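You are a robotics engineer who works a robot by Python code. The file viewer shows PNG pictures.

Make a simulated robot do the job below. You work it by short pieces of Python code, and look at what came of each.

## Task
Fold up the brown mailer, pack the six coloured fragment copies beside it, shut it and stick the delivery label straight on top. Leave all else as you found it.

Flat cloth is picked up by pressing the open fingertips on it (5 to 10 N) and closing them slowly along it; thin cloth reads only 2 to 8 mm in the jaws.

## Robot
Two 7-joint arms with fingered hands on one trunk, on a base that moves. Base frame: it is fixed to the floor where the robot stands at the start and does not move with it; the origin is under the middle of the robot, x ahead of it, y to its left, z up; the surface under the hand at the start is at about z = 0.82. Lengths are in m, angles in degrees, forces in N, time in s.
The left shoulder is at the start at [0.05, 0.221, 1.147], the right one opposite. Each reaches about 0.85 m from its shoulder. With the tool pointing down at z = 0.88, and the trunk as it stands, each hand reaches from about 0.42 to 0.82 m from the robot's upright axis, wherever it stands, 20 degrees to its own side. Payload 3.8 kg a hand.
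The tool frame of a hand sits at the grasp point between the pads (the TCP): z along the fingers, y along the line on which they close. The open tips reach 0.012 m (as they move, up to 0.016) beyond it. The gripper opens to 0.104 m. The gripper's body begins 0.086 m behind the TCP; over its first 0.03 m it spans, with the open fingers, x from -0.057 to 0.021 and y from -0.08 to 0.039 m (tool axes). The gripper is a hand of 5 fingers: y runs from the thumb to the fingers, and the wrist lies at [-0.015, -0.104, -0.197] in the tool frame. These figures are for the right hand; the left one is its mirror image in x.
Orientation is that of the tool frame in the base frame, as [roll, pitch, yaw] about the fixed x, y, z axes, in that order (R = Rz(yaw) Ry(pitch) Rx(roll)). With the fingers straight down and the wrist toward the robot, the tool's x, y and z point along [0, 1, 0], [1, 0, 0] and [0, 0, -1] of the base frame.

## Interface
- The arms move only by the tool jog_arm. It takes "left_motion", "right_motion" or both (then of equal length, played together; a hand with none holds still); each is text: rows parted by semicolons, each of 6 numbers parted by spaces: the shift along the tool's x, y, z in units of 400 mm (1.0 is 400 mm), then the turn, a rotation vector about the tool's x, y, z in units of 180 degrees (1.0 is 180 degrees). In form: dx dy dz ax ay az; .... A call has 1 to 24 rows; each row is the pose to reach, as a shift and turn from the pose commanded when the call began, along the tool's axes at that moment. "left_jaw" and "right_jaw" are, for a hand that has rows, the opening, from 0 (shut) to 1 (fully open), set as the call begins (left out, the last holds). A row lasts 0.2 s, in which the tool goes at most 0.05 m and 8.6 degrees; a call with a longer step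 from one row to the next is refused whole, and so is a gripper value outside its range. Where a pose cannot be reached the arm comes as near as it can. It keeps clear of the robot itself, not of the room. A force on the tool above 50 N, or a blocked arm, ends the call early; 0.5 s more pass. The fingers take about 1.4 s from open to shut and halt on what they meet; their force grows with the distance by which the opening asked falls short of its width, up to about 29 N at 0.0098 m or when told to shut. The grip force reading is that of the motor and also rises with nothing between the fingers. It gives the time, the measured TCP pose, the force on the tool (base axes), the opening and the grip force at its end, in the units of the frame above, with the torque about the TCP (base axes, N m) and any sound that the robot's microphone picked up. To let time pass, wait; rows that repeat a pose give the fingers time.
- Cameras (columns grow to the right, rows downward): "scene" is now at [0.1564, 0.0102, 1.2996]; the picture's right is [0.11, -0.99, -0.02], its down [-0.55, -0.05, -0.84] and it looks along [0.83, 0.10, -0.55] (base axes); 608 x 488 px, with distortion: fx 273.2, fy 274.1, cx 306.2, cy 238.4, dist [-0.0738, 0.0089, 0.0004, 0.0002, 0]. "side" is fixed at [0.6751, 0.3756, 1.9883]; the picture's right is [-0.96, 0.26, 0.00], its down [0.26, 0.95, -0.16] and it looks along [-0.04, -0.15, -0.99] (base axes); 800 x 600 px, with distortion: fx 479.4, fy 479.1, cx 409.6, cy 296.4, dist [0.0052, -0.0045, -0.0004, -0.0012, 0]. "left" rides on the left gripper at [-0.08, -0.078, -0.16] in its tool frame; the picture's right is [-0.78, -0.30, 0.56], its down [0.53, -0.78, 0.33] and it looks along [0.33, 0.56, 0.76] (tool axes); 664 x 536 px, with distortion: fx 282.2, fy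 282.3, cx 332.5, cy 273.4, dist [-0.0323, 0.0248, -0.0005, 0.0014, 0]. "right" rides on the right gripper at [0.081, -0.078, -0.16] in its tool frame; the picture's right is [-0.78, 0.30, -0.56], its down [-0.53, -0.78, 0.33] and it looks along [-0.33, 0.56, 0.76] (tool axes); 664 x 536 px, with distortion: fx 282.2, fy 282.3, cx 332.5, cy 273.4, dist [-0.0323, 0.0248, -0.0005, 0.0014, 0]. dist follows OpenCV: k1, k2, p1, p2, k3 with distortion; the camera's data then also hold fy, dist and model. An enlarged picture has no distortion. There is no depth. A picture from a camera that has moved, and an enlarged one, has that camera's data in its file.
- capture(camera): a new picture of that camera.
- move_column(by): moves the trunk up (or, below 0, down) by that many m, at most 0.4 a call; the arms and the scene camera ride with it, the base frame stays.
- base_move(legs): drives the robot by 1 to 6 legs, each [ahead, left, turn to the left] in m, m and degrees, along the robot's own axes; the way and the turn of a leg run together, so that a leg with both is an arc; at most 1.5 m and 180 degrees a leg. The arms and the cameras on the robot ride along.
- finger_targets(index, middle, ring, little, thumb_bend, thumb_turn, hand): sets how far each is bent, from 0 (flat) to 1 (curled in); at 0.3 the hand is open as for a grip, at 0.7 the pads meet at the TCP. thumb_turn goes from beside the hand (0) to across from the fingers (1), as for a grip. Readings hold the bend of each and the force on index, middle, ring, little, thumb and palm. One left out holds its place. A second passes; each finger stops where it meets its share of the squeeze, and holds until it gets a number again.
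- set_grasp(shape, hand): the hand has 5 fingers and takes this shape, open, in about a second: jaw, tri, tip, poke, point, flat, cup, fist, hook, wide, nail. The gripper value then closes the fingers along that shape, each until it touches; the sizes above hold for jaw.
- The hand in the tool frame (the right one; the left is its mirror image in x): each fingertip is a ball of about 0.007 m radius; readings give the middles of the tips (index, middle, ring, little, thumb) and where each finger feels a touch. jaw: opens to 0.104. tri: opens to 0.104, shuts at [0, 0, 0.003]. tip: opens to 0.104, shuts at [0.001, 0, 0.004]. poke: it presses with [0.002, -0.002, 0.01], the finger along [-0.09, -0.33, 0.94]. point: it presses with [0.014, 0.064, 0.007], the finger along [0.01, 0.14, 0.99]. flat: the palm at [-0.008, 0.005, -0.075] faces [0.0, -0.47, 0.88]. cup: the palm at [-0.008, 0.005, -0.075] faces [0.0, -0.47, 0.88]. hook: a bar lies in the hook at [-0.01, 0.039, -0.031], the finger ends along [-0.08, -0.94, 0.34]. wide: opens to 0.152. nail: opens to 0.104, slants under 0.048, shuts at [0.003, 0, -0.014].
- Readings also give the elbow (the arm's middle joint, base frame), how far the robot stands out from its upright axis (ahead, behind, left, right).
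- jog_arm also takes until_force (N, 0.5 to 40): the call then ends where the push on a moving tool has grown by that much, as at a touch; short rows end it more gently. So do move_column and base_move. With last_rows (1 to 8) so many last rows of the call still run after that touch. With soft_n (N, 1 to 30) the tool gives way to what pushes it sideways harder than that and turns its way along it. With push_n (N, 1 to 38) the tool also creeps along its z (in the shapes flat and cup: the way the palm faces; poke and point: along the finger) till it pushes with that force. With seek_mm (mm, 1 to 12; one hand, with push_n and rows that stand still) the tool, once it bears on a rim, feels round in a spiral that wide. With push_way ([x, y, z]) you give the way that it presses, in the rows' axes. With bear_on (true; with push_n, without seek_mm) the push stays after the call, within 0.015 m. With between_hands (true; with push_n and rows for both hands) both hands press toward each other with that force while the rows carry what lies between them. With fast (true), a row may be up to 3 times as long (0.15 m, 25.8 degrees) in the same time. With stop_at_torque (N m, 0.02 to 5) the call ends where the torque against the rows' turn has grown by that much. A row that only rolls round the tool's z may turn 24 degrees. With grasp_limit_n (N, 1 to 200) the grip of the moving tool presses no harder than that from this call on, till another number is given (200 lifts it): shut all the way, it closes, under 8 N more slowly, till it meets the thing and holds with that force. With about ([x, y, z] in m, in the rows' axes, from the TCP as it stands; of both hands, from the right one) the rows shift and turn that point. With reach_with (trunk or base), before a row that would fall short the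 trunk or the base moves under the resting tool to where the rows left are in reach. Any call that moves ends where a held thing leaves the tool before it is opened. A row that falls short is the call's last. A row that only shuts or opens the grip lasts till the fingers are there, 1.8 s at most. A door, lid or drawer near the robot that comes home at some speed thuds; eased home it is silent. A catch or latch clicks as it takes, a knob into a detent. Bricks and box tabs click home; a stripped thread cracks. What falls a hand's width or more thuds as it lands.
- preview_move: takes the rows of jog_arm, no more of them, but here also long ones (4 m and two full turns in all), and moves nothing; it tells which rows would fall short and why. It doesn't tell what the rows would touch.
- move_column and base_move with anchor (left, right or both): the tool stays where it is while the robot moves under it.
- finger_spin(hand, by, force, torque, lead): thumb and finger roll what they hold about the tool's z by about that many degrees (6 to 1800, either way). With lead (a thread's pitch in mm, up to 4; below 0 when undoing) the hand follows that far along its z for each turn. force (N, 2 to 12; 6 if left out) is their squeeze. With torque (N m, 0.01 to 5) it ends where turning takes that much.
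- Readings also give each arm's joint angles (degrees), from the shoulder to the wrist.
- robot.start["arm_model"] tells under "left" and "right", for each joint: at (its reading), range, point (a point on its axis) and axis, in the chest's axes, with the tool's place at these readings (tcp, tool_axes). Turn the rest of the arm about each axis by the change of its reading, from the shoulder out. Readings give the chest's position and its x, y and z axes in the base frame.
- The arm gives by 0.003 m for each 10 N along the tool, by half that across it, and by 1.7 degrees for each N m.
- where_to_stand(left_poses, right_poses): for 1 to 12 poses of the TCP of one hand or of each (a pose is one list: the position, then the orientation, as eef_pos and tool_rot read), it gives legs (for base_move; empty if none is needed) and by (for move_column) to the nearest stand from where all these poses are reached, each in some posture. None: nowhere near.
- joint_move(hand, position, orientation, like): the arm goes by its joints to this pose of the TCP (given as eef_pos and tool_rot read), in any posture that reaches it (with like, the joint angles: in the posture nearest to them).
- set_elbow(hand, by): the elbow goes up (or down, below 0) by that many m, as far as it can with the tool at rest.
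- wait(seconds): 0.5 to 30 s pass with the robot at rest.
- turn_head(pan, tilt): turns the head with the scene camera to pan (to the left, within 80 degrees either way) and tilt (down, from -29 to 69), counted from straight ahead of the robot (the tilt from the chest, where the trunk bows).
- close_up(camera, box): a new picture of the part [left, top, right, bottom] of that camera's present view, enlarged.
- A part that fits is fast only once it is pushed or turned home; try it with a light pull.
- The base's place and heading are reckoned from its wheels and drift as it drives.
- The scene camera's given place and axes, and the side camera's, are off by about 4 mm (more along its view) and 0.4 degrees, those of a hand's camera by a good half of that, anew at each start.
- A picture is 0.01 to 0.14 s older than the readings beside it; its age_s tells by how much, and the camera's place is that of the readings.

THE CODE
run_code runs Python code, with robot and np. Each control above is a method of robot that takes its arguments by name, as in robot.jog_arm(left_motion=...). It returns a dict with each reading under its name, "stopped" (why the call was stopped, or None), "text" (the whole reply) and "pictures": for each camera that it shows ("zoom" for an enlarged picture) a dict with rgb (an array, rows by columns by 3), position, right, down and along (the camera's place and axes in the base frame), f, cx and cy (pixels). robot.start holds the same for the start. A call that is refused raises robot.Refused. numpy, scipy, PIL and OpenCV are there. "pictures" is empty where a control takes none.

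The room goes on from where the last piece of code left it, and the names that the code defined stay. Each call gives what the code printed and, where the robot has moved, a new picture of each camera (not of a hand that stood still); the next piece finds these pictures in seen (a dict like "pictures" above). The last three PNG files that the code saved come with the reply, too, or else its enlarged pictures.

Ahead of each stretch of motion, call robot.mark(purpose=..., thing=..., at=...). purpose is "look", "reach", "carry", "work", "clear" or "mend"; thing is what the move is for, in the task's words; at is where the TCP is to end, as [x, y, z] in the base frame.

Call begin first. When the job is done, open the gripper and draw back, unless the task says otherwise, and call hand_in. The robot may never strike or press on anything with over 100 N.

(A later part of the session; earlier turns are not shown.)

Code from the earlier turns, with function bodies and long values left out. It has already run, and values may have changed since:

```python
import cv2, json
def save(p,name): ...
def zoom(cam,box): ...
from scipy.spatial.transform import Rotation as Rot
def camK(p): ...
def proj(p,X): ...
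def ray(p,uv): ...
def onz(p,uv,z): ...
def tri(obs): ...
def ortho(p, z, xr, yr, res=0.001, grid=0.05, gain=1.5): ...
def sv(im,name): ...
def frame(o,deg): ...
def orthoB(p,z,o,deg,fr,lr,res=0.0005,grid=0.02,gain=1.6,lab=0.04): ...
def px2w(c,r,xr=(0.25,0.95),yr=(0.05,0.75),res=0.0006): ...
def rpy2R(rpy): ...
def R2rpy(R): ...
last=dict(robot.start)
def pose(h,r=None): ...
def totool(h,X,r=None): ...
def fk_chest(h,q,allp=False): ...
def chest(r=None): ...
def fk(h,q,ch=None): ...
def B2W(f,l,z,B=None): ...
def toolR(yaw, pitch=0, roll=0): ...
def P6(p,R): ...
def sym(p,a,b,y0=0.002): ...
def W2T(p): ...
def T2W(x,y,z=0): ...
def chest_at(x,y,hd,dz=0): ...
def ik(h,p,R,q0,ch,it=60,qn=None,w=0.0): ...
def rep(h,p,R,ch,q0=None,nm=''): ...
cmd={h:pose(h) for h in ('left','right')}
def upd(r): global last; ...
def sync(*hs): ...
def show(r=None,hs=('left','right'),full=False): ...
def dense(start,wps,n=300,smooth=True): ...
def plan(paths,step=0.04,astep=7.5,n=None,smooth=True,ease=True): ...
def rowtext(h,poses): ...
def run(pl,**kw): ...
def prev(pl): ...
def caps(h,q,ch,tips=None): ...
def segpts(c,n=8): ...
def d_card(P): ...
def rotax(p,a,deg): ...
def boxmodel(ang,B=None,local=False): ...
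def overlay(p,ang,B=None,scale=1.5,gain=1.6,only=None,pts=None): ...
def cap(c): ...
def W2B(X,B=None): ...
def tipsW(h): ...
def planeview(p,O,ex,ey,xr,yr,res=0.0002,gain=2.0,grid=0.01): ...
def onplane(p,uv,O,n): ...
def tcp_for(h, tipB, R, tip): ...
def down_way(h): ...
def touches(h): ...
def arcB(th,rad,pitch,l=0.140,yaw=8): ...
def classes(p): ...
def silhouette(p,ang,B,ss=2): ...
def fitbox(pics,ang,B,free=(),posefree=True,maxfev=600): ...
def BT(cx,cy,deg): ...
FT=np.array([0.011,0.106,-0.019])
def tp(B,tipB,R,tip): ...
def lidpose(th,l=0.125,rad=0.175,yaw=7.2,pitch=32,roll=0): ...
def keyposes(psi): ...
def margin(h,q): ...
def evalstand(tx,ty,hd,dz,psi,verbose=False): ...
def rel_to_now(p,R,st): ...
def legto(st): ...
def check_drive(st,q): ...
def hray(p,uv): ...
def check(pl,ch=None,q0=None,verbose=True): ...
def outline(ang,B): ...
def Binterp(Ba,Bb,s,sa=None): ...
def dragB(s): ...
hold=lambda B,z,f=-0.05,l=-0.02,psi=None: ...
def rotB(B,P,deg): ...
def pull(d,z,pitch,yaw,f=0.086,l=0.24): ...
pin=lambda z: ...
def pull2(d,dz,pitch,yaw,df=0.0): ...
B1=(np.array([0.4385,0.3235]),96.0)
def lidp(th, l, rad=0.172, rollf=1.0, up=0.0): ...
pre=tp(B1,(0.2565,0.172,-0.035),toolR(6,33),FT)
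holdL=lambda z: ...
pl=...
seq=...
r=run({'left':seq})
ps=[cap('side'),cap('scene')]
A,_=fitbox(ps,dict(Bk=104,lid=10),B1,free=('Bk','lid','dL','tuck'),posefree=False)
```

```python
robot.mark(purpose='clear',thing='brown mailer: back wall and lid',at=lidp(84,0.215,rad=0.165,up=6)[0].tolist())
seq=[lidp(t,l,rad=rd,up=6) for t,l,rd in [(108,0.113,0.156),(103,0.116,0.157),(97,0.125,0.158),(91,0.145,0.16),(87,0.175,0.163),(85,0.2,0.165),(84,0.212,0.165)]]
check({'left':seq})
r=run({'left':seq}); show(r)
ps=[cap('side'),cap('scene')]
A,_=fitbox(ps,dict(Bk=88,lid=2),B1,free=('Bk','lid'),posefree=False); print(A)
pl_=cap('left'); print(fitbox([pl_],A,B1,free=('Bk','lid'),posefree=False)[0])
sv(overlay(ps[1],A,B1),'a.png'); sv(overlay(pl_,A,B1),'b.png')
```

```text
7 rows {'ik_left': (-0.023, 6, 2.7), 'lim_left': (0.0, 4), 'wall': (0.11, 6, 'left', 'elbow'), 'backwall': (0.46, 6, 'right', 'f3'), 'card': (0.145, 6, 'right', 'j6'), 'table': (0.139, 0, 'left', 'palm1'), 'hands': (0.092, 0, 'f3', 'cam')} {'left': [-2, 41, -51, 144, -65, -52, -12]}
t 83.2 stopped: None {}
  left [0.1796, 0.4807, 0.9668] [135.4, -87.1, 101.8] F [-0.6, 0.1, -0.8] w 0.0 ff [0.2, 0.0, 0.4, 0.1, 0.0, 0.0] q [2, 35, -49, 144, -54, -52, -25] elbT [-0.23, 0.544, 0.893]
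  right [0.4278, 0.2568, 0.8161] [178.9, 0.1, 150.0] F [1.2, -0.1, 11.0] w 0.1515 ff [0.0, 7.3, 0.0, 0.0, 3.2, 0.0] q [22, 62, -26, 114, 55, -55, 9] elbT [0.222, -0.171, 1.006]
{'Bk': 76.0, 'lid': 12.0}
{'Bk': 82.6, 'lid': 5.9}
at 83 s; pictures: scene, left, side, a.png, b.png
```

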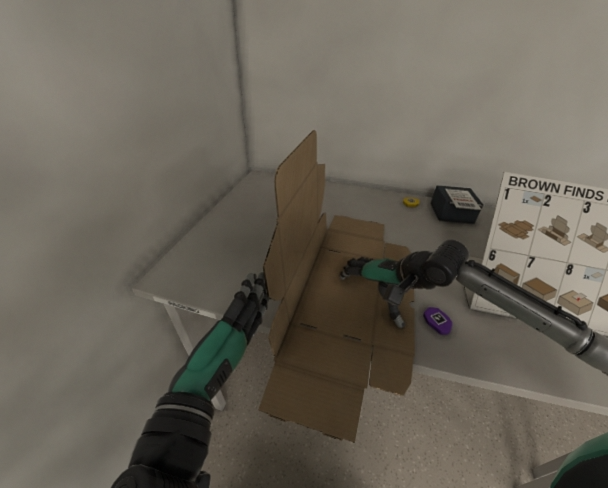

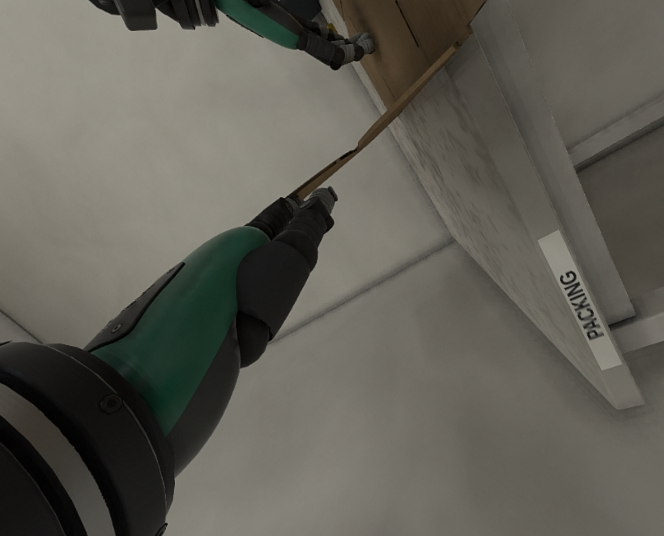

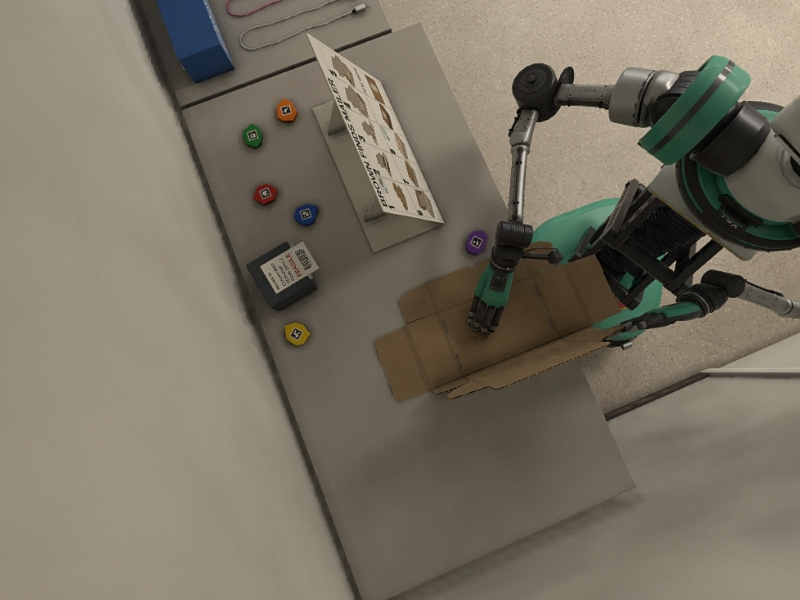

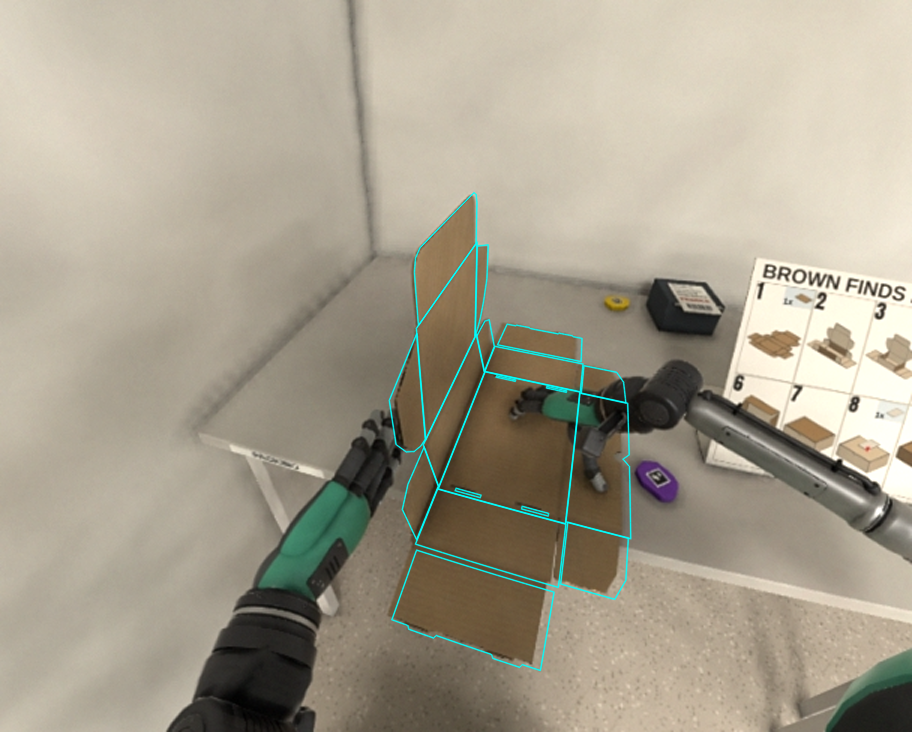

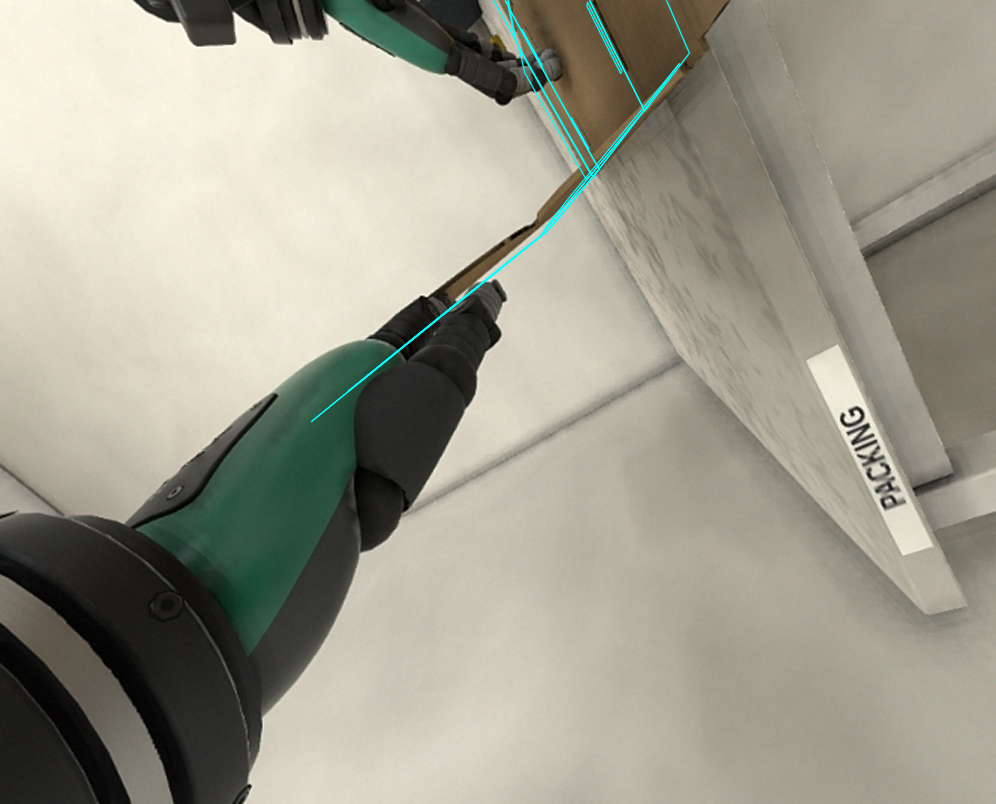

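```python
def clear_box(h,q,ang,B,skip=(),tips=None,ch=None):
    M=boxmodel(ang,B); out=[]
    for cpl in caps(h,q,ch or chest(),tips):
        P=segpts(cpl,10)
        for k,v in M.items():
            if k.startswith('slot') or k in skip: continue
            n=np.cross(v[1]-v[0],v[-1]-v[0]); 
            if np.linalg.norm(n)<1e-9: n=np.cross(v[2]-v[0],v[-1]-v[0])
            n/=np.linalg.norm(n); e1=(v[1]-v[0])/np.linalg.norm(v[1]-v[0]); e2=np.cross(n,e1)
            poly=(np.stack([(v-v[0])@e1,(v-v[0])@e2],1)*1000).astype('float32')
            d=[np.hypot((p-v[0])@n,max(0,-cv2.pointPolygonTest(poly,(float((p-v[0])@e1*1000),float((p-v[0])@e2*1000)),True))/1000) for p in P]
            out.append((round(float(min(d)-cpl[3]),3),cpl[0],k))
    return sorted(out)
JAWR=[[0.006,0.0583,0.003],[-0.011,0.059,0.004],[-0.028,0.059,0],[-0.043,0.057,-0.019],[0,-0.059,0.002]]
holdJ=lambda z,f=-0.096,l=-0.02,psi=-12,B=B1:(B2W(f,l,z,B),toolR(B[1]+psi,0.5))
sync()
plR=plan({'right':[(cmd['right'][0]+np.array([0,0,0.025]),cmd['right'][1]),holdJ(0.032)]},step=0.025); q=check(plR)
qr=ik('right',*holdJ(0.013),q['right'],chest())[0]
print(clear_box('right',qr,dict(Bk=128,lid=12),B1,skip=('base','F'),tips=JAWR)[:4])
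for up in (15,25):
    seq=[lidp(t,l,rad=rd,up=u) for t,l,rd,u in [(86,0.17,0.16,8),(90,0.145,0.153,10),(97,0.122,0.146,up*0.7),(105,0.11,0.14,up*0.9),(113,0.105,0.135,up),(120,0.105,0.132,up),(127,0.105,0.13,up),(133,0.105,0.13,up)]]
    q2=check({'left':seq},q0={'right':qr}); print(np.round(W2T(fk('left',q2['left'])[2][[3,5]]),3)); 
    print(prev(plan({'left':seq})))
```

```text
6 rows {'ik_right': (-0.0, 5, 0.0), 'lim_right': (28.742, 1), 'wall': (0.125, 5, 'left', 'elbow'), 'backwall': (0.445, 5, 'right', 'f3'), 'card': (0.074, 5, 'right', 'j6'), 'table': (0.065, 0, 'right', 'palm1'), 'hands': (0.162, 0, 'f1', 'cam')} {'right': [33, 62, -25, 99, 85, -64, -33]}
[(-0.005, 'j6', 'tuck'), (0.009, 'cam', 'tuck'), (0.011, 'wrist', 'tuck'), (0.015, 'fore', 'tuck')]
8 rows {'ik_left': (-0.0, 7, 0.0), 'lim_left': (0.276, 0), 'wall': (0.114, 0, 'left', 'elbow'), 'backwall': (0.445, 0, 'right', 'f3'), 'card': (0.066, 0, 'right', 'j6'), 'table': (0.108, 7, 'left', 'palm1'), 'hands': (0.122, 7, 'f1', 'palm1')} {'left': [23, 23, -69, 125, -57, -52, -62]}
[[-0.123  0.535  0.88 ]
 [ 0.098  0.301  0.951]]
every row is in reach
left fingertips at the last pose, as now bent (base frame): [[0.32, 0.332, 0.908], [0.334, 0.318, 0.925], [0.325, 0.302, 0.942], [0.303, 0.29, 0.962], [0.274, 0.358, 0.898]]
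8 rows {'ik_left': (-0.0, 7, 0.0), 'lim_left': (0.276, 0), 'wall': (0.075, 4, 'left', 'elbow'), 'backwall': (0.445, 0, 'right', 'f3'), 'card': (0.066, 0, 'right', 'j6'), 'table': (0.115, 7, 'left', 'palm1'), 'hands': (0.121, 7, 'f1', 'palm1')} {'left': [34, 29, -70, 129, -35, -52, -67]}
[[-0.096  0.583  0.911]
 [ 0.109  0.335  0.983]]
every row is in reach
left fingertips at the last pose, as now bent (base frame): [[0.321, 0.334, 0.91], [0.334, 0.318, 0.925], [0.326, 0.304, 0.943], [0.305, 0.294, 0.966], [0.277, 0.365, 0.905]]
at 83 s; pictures: scene, side
```

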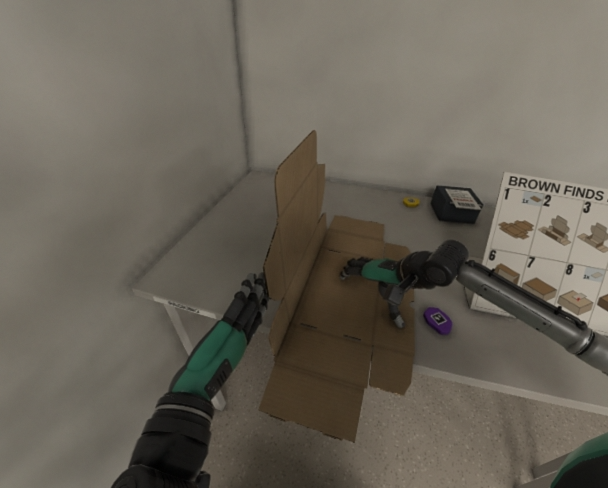

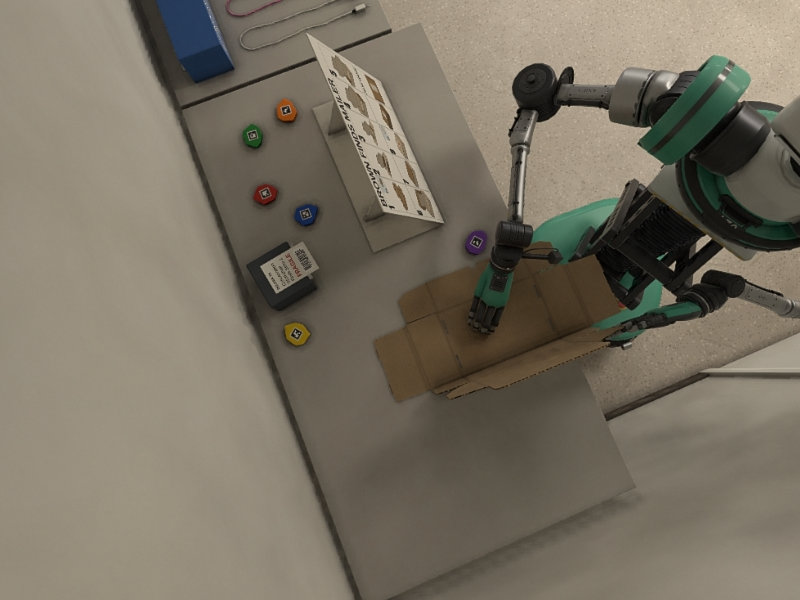

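```python
holdJ=lambda z,f=-0.10,l=-0.025,psi=-12,B=B1:(B2W(f,l,z,B),toolR(B[1]+psi,0.5))
robot.mark(purpose='reach',thing='brown mailer: hold the floor down nearer the front wall',at=holdJ(0.013)[0].tolist())
pl=plan({'left':[lidp(74,0.18,rad=0.162,up=6),lidp(65,0.15,rad=0.158,up=8),lidp(63,0.125,rad=0.152,up=10)],
         'right':[(cmd['right'][0]+np.array([0,0,0.008]),cmd['right'][1]),(cmd['right'][0]+np.array([0,-0.005,0.036]),cmd['right'][1]),holdJ(0.036)]},step=0.02); check(pl)
r=run(pl,right_jaw=0.68); sync(); show(r); print(r['right_fingertips']); print(np.round(W2B(tipsW('right'),B1),4))
ps=[cap('side'),cap('scene')]
A,Bq=fitbox(ps[:1],dict(Bk=72,lid=5),B1,free=('Bk','lid')); print(A,Bq)
pl_=cap('left'); print(fitbox([pl_],A,B1,free=('Bk','lid'),posefree=False)[0])
sv(overlay(pl_,A,B1),'b.png')
```

```text
7 rows {'ik_left': (-0.006, 1, 0.5), 'lim_left': (0.0, 0), 'ik_right': (-0.0, 6, 0.0), 'lim_right': (27.859, 2), 'wall': (0.096, 3, 'left', 'elbow'), 'backwall': (0.44, 6, 'right', 'f3'), 'card': (0.07, 6, 'right', 'j6'), 'table': (0.063, 0, 'right', 'palm1'), 'hands': (0.169, 0, 'f1', 'cam')} {'left': [5, 39, -38, 132, -36, -36, -1], 'right': [33, 62, -24, 98, 86, -65, -34]}
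t 84.8 stopped: None {}
  left [0.1778, 0.4813, 0.9671] [138.4, -86.6, 98.9] F [-0.4, 1.2, 0.0] w 0.0 ff [0.1, 0.1, 0.7, 0.0, 0.0, 0.1] q [1, 35, -49, 144, -53, -52, -25] elbT [-0.235, 0.545, 0.894]
  right [0.4278, 0.2575, 0.8321] [178.9, 0.2, 150.0] F [-0.8, -0.5, 25.8] w 0.105 ff [5.3, 6.0, 0.0, 0.0, 14.9, 0.1] q [24, 62, -25, 115, 57, -58, 10] elbT [0.222, -0.17, 1.013]
[[0.0057, 0.0493, 0.0051], [-0.011, 0.058, 0.0028], [-0.0281, 0.0593, -0.0001], [-0.0423, 0.0571, -0.0186], [-0.0016, -0.0553, 0.0012]]
[[-0.0212 -0.0069  0.0079]
 [-0.024  -0.0255  0.0105]
 [-0.0331 -0.04    0.0134]
 [-0.0434 -0.05    0.0319]
 [-0.1102  0.0487  0.0098]]
{'Bk': 77.8, 'lid': 8.0} (array([0.4362, 0.322 ]), 96.34)
{'Bk': 82.7, 'lid': 4.8}
at 85 s; pictures: scene, right, side, b.png
```

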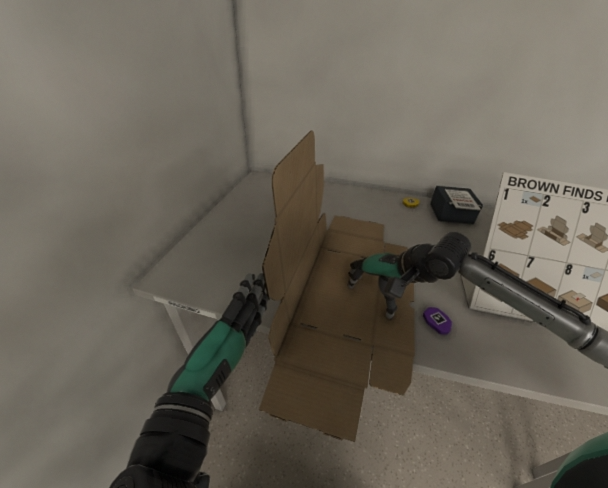

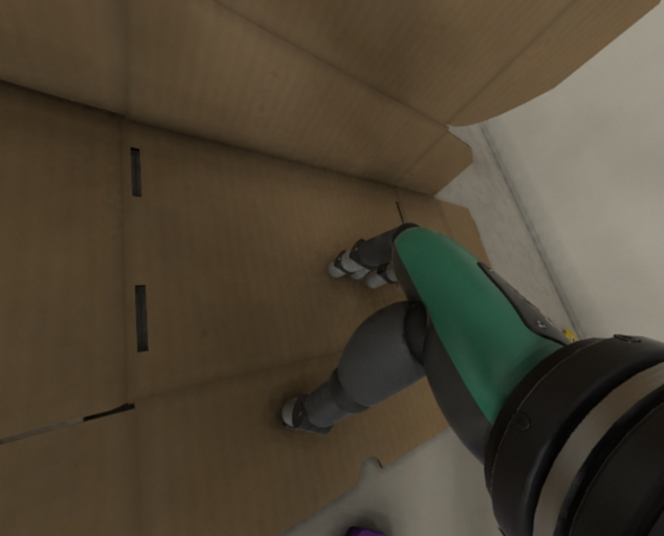

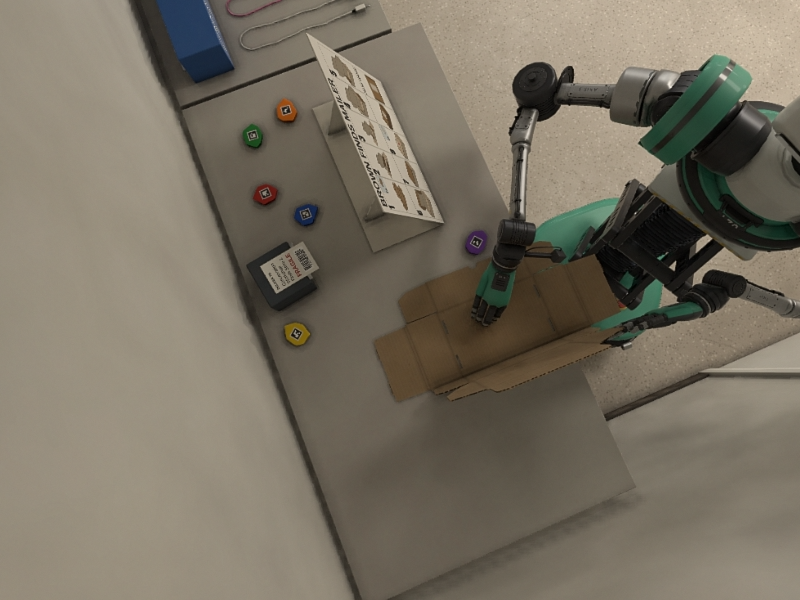

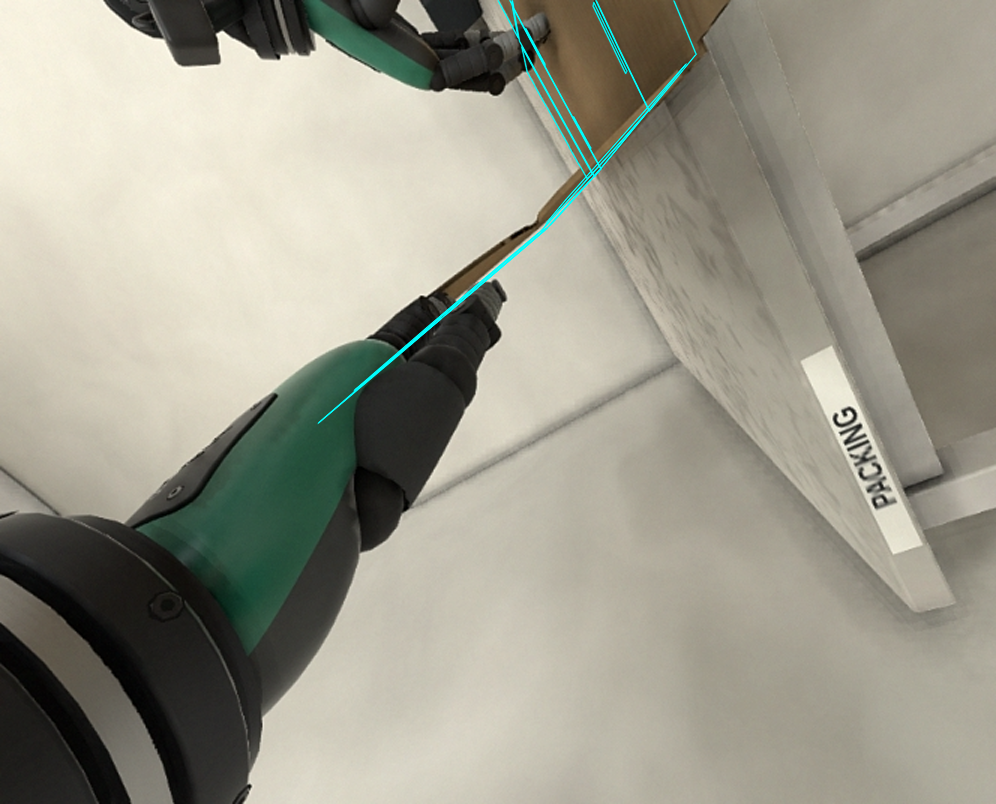

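```python
STD=('time_s','left_','right_','trunk travel','robot x','stands out','chest','head pan','left joints','right joints')
def extra(r): 
    e=[l for l in r['text'].split('\n') if not l.startswith(STD)]
    if e: print('  >>',e)
extra(r)
_show=show
def show(r=None,hs=('left','right'),full=False):
    _show(r,hs,full); extra(r or last)
```

```text
>> ['left hand out of reach, approached as far as the arm can: row 1 (row 1: joint 4 at its end (1 is at the shoulder); short by 0.008 m and 2.0 degrees)']
at 85 s; pictures: none, as the robot has not moved
```

```python
sync(); print(np.round(W2B(tipsW('left')[1],B1),3))
pl=plan({'left':[lidp(79,0.168,rad=0.16,up=6),lidp(70,0.145,rad=0.155,up=8),lidp(62,0.125,rad=0.15,up=10)],
         'right':[(cmd['right'][0]+np.array([0,0,0.018]),cmd['right'][1]),holdJ(0.032)]},step=0.02,ease=False); check(pl); t=prev(pl); print(t[:200])
if t.startswith('every row'):
    r=run(pl); sync(); show(r); print(np.round(W2B(tipsW('right'),B1),4))
    A,Bq=fitbox([cap('side')],dict(Bk=72,lid=5),B1,free=('Bk','lid')); print(A,Bq)
    pl_=cap('left'); print(fitbox([pl_],A,B1,free=('Bk','lid'),posefree=False)[0])
    sv(overlay(pl_,A,B1),'b.png')
```

```text
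[0.107 0.171 0.163]
6 rows {'ik_left': (-0.0, 5, 0.0), 'lim_left': (0.634, 0), 'ik_right': (-0.0, 5, 0.0), 'lim_right': (28.416, 0), 'wall': (0.107, 4, 'left', 'elbow'), 'backwall': (0.448, 5, 'right', 'f3'), 'card': (0.068, 5, 'right', 'j6'), 'table': (0.086, 0, 'right', 'palm1'), 'hands': (0.178, 0, 'f1', 'cam')} {'left': [4, 37, -36, 131, -35, -34, -3], 'right': [34, 61, -25, 97, 85, -65, -35]}
every row is in reach
left fingertips at the last pose, as now bent (base frame): [[0.287, 0.463, 0.926], [0.298, 0.476, 0.946], [0.286, 0.484, 0.965], [0.261, 0.497, 0.983], [0.243, 0.456, 0.896]]
ri
t 85.9 stopped: stopped in row 4 (right hand): the held thing left the tool; the commanded pose is now the measured one {}
  left [0.1843, 0.505, 0.9442] [139.4, -77.0, 97.3] F [0.5, -0.2, -0.4] w 0.0 ff [0.0, 0.0, 0.2, 0.2, 0.1, 0.1] q [0, 37, -42, 142, -46, -47, -16] elbT [-0.239, 0.555, 0.898]
  right [0.4301, 0.2527, 0.8381] [-179.8, -0.1, 154.4] F [-0.1, 0.4, 0.5] w 0.0991 ff [0.0, 0.0, 0.1, 0.0, 0.0, 0.0] q [26, 63, -25, 113, 62, -59, 3] elbT [0.227, -0.168, 1.016]
  >> ['stopped in row 4 (right hand): the held thing left the tool; the commanded pose is now the measured one']
[[-0.0182 -0.0081  0.0139]
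 [-0.0251 -0.0245  0.0144]
 [-0.0338 -0.0393  0.0179]
 [-0.0444 -0.0498  0.0366]
 [-0.1207  0.046   0.0165]]
{'Bk': 78.4, 'lid': -29.8} (array([0.4466, 0.2911]), 108.18)
{'Bk': 133.1, 'lid': -93.5}
at 86 s; pictures: scene, right, left, side, b.png
```

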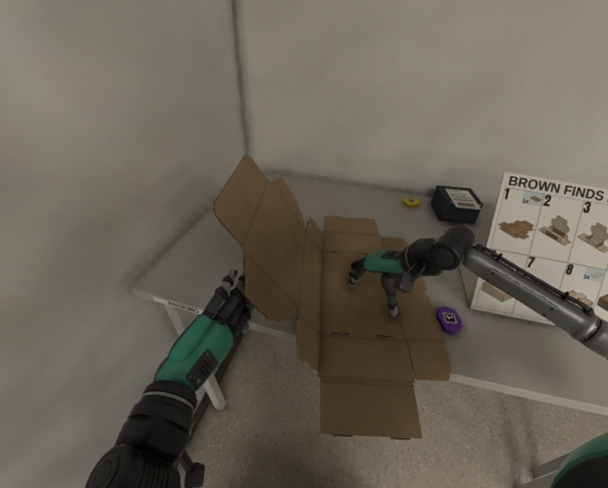

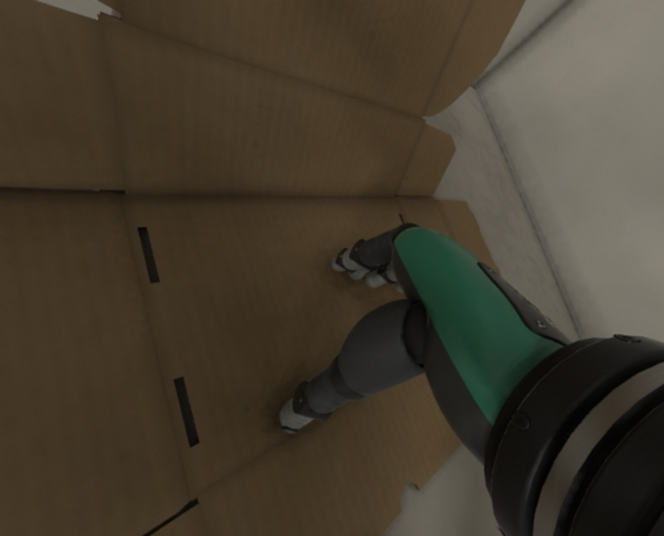

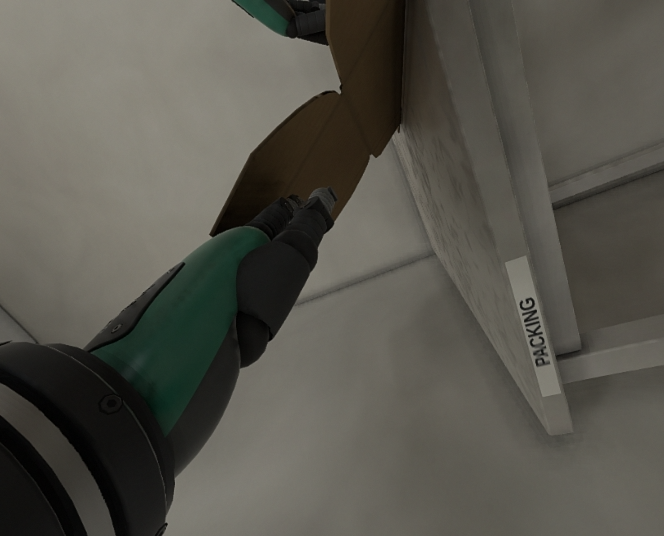

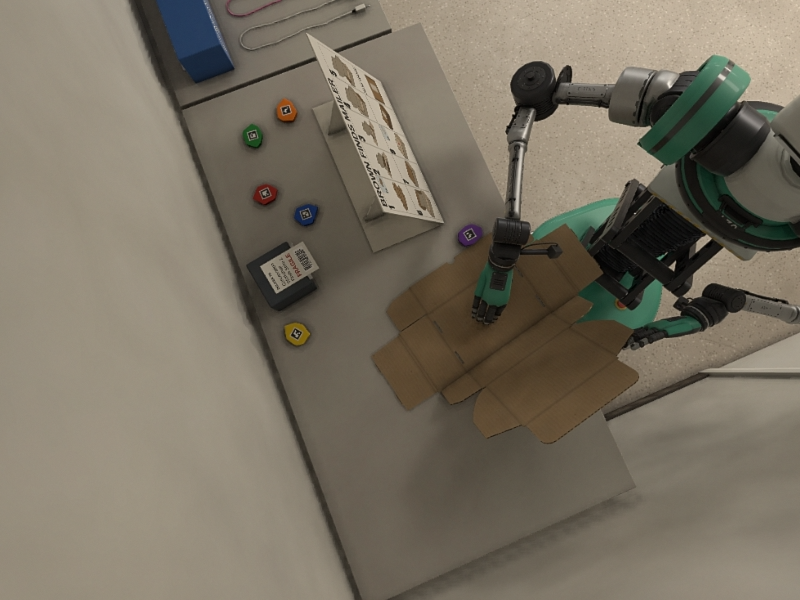

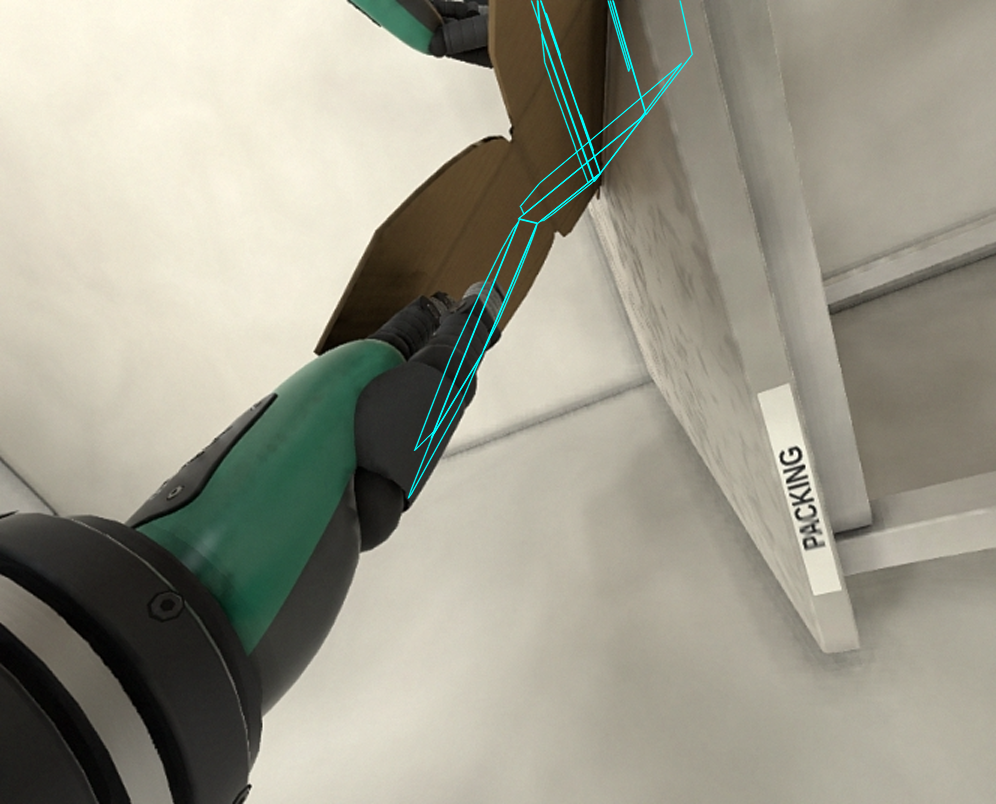

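```python
ps=[seen['side'],seen['scene'],seen['right'],seen['left']]
g=(np.array([0.4466,0.2911]),108.18)
for pics in ([ps[0]],[ps[1]],ps):
    A,Bq=fitbox(pics,dict(Bk=58,lid=0),g,free=('Bk','lid'),maxfev=500); print(A,Bq,np.round(W2T(np.r_[Bq[0],0]),3))
sv(overlay(ps[1],A,Bq),'a.png'); sv(overlay(ps[3],A,Bq),'b.png'); sv(overlay(zoom('side',[350,200,670,460]),A,Bq,scale=1.3),'c.png')
```

```text
{'Bk': 57.0, 'lid': -0.1} (array([0.4508, 0.2897]), 109.13) [0.484 0.231 0.   ]
{'Bk': 57.8, 'lid': -0.4} (array([0.4523, 0.3002]), 109.39) [0.486 0.241 0.   ]
{'Bk': 57.8, 'lid': 0.4} (array([0.4465, 0.2921]), 108.88) [0.48  0.234 0.   ]
at 86 s; pictures: a.png, b.png, c.png
```

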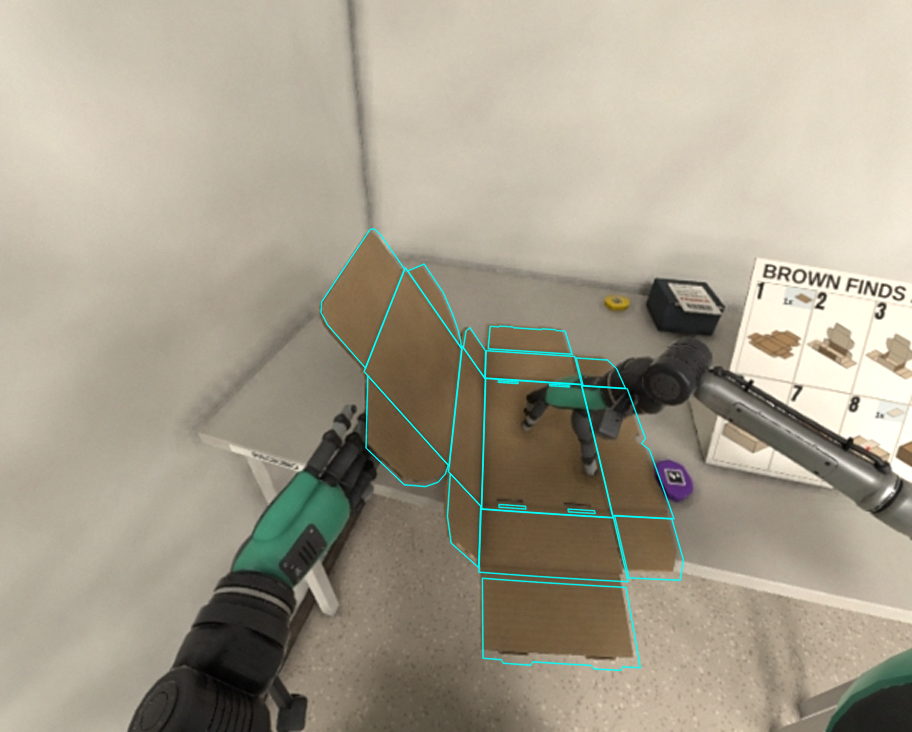

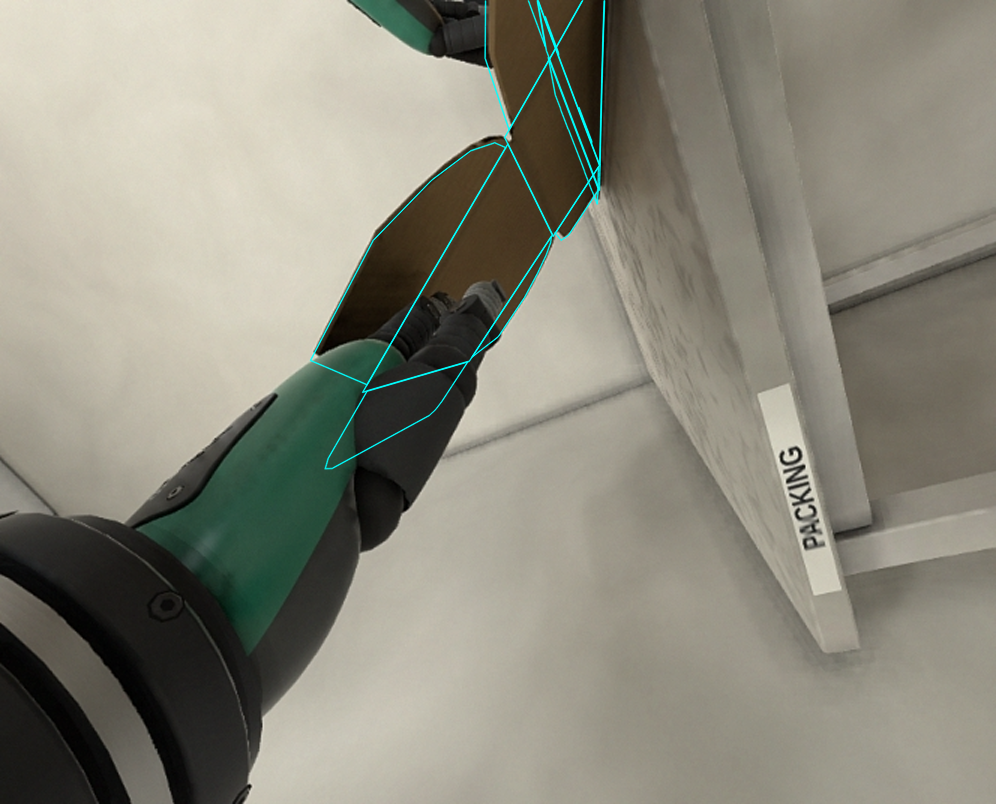

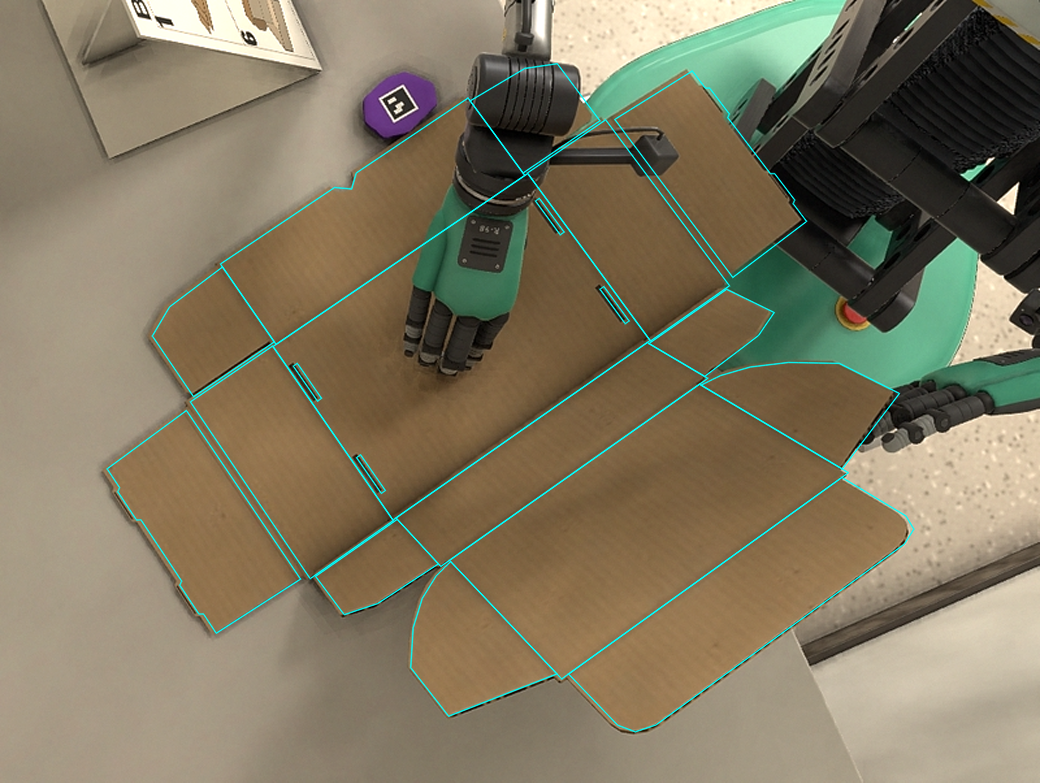

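```python
B1=(np.array([0.448,0.291]),109.0); PUR=onz(seen['side'],[[470,236]],0.838)[0][:2]; print('purple',PUR,W2T(np.r_[PUR,0]))
ST4=(T2W(-0.15,0.11)[:2],27.0)
def ch_for(st):
    x,y,hd=last['robot x, y, heading']; c,C=chest(); Rz=Rot.from_euler('z',st[1]-hd,degrees=True).as_matrix()
    return np.r_[st[0],0]+Rz@(c-np.array([x,y,0])),Rz@C
def dirR(d,dorsal):
    # flat left/right hand: finger direction d, back of the fingers toward `dorsal`
    d=np.array(d,float); d/=np.linalg.norm(d); n=np.array(dorsal,float); n-=d*(n@d); n/=np.linalg.norm(n)
    c_,s_=np.cos(np.radians(33)),np.sin(np.radians(33))
    y=c_*d+s_*n; z=s_*d-c_*n
    return np.stack([np.cross(y,z),y,z],1)
def lidq(th,l,rad,lead,roll):
    O,ef,el=frame(*B1); ez=np.array([0,0,1.]); t=np.radians(th)
    nin=-ef*np.sin(t)+ez*np.cos(t)        # pushing direction
    d=-el*np.cos(np.radians(lead))+nin*np.sin(np.radians(lead))
    ro=np.radians(roll); R=dirR(d,-ef*np.sin(ro)+ez*np.cos(ro))
    P=B2W(0.0845,l,0.0011,B1)+rad*(ef*np.cos(t)+ez*np.sin(t))-0.0095*nin
    return P-R@FT,R
start=lidq(42,0.125,0.135,12,42)
sync()
pl=plan({'left':[lidq(50,0.17,0.165,8,58),start],'right':[(cmd['right'][0]+np.array([0,0,0.03]),cmd['right'][1]),(cmd['right'][0]+np.array([-0.03,0.005,0.045]),toolR(36,6))]},step=0.025,ease=False)
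q=check(pl); print(prev(pl)[:120]); check_drive(ST4,{'right':q['right']})
ch4=ch_for(ST4)
IDXR=np.array([-0.011,0.059,0.004])
pinF=lambda z:tp(B1,(-0.145,0.125,z),toolR(25,6),IDXR)
qr=rep('right',*pinF(0.010),ch4,q['right']); ql=rep('left',*start,ch4,q['left'])
seq=[lidq(t,0.10,0.135,ld,ro) for t,ld,ro in [(50,14,48),(60,18,54),(70,21,59),(80,24,63),(90,26,66),(100,28,67),(110,30,67),(120,30,66),(130,30,63),(138,30,60),(144,30,57)]]
q2=check({'left':seq},ch4,{'left':ql,'right':qr})
for th in (130,140,150): print(th,clear_box('right',qr,dict(Bk=th-6,lid=14),B1,skip=('base','F','eFL'),tips=JAWR,ch=ch4)[:2])
print(clear_box('left',q2['left'],dict(Bk=138,lid=14),B1,ch=ch4)[:5])
```

```text
purple [0.44218334 0.09327253] [0.45038674 0.03711678 0.        ]
7 rows {'ik_left': (-0.0, 6, 0.0), 'lim_left': (0.476, 0), 'ik_right': (-0.0, 6, 0.0), 'lim_right': (12.394, 6), 'wall': (0.133, 0, 'left', 'elbow'), 'backwall': (0.476, 1, 'right', 'f3'), 'card': (0.151, 0, 'right', 'j6'), 'table': (0.094, 0, 'right', 'palm1'), 'hands': (0.182, 6, 'f0', 'cam')} {'left': [-11, 23, -43, 126, -69, -40, 29], 'right': [21, 63, -23, 132, 34, -72, 48]}
every row is in reach
left fingertips at the last pose, as now bent (base frame): [[0.261, 0.414, 0.887], [0.267, 0.434,
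leg [-0.082 -0.059 -7.6  ] {'wall': (0.522, np.float64(0.0), 'right', 'cam'), 'card': (0.094, np.float64(1.0), 'right', 'f3'), 'table': (0.044, np.float64(0.0), 'right', 'thumb'), 'knee': (0.215, np.float64(0.0))}
 right err 0.000 0.0 [12, 61, -28, 136, 18, -71, 58] elbowT [ 0.09 -0.3   0.99] wristT [0.21 0.01 1.01]
 left err 0.000 0.0 [-8, 31, -28, 125, -56, -38, 33] elbowT [-0.27  0.45  0.89] wristT [0.05 0.36 0.89]
11 rows {'ik_left': (-0.0, 10, 0.0), 'lim_left': (13.668, 5), 'wall': (0.152, 4, 'left', 'elbow'), 'backwall': (0.608, 10, 'right', 'f2'), 'card': (0.11, 0, 'right', 'f3'), 'table': (0.091, 0, 'left', 'palm1'), 'hands': (0.029, 10, 'j6', 'cam')} {'left': [34, 11, -56, 119, -15, -89, -13]}
130 [(0.035, 'f0', 'oL'), (0.052, 'f1', 'oL')]
140 [(0.035, 'f0', 'oL'), (0.045, 'palm1', 'dL')]
150 [(0.012, 'palm1', 'dL'), (0.02, 'f0', 'dL')]
[(-0.008, 'f0', 'dL'), (-0.004, 'thumb', 'dL'), (-0.002, 'f0', 'lid'), (-0.002, 'f1', 'lid'), (0.006, 'f1', 'dL')]
at 86 s; pictures: scene, side
```

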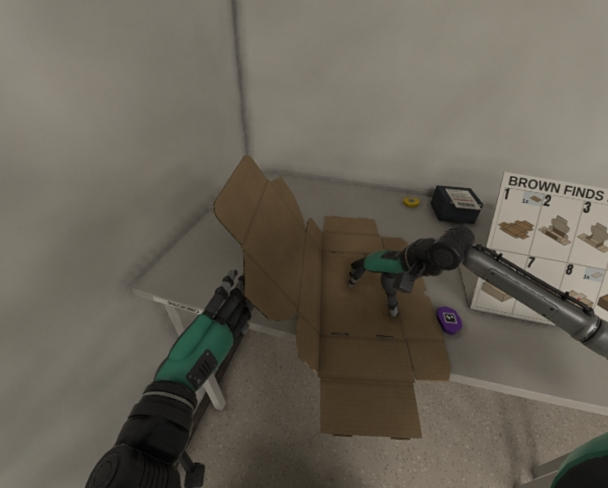

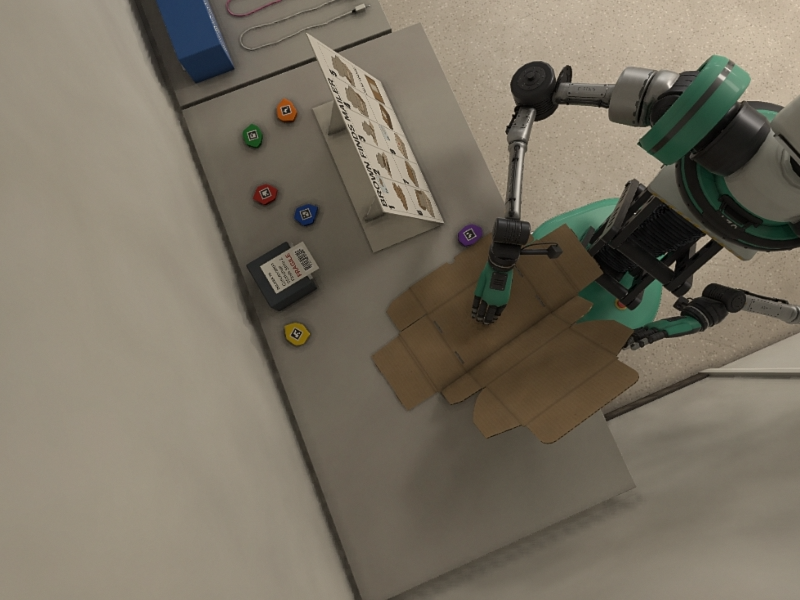

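```python
pinF=lambda z:tp(B1,(-0.145,0.12,z),toolR(38,6),IDXR)
qr=rep('right',*pinF(0.010),ch4,q['right'])
seq=[lidq(t,0.10,0.135,ld,ro) for t,ld,ro in [(50,14,50),(60,17,59),(70,20,67),(80,22,74),(90,24,81),(100,26,87),(110,27,93),(120,28,98),(130,28,102),(138,28,105),(144,28,107)]]
q2=check({'left':seq},ch4,{'left':ql,'right':qr})
for th in (140,150): print(th,clear_box('right',qr,dict(Bk=th-6,lid=14),B1,skip=('base','F','eFL'),tips=JAWR,ch=ch4)[:2])
print(clear_box('left',q2['left'],dict(Bk=138,lid=14),B1,ch=ch4)[:5])
robot.mark(purpose='mend',thing='brown mailer: make room for a deeper overbend of the back wall',at=start[0].tolist())
pl=plan({'left':[lidq(50,0.17,0.165,8,58),start],'right':[(cmd['right'][0]+np.array([0,0,0.03]),cmd['right'][1]),(cmd['right'][0]+np.array([-0.025,0.012,0.045]),toolR(47,6))]},step=0.025,ease=False)
t=prev(pl); print(t[:100])
r=run(pl,right_jaw=0.7); show(r); sync()
```

```text
right err 0.000 0.0 [7, 70, -22, 133, 31, -56, 46] elbowT [ 0.09 -0.32  1.04] wristT [ 0.24 -0.03  1.01]
11 rows {'ik_left': (-0.0, 10, 0.0), 'lim_left': (14.596, 5), 'wall': (0.162, 4, 'left', 'elbow'), 'backwall': (0.597, 10, 'right', 'f3'), 'card': (0.101, 0, 'right', 'f3'), 'table': (0.091, 0, 'left', 'palm1'), 'hands': (0.058, 10, 'j6', 'cam')} {'left': [35, 14, -63, 118, -32, -81, -47]}
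140 [(0.036, 'f0', 'oL'), (0.052, 'f1', 'oL')]
150 [(0.021, 'palm1', 'dL'), (0.027, 'f0', 'dL')]
[(-0.008, 'f0', 'dL'), (-0.008, 'f0', 'lid'), (0.001, 'f1', 'lid'), (0.002, 'thumb', 'dL'), (0.007, 'thumb', 'eBL')]
every row is in reach
left fingertips at the last pose, as now bent (base frame): [[0.261, 0.414, 0.
t 88.5 stopped: None {}
  left [0.1918, 0.4592, 0.8317] [135.3, -42.4, 108.8] F [-0.6, 0.2, 0.5] w 0.0 ff [0.1, 0.0, 0.1, 0.1, 0.0, 0.0] q [-10, 24, -44, 127, -69, -41, 29] elbT [-0.259, 0.473, 0.88]
  right [0.4049, 0.2679, 0.8812] [174.0, 0.0, 136.8] F [-0.4, 0.6, -0.3] w 0.1002 ff [0.1, 0.1, 0.1, 0.0, 0.0, 0.0] q [22, 64, -21, 128, 42, -64, 35] elbT [0.219, -0.176, 1.02]
at 89 s; pictures: scene, right, left, side
```

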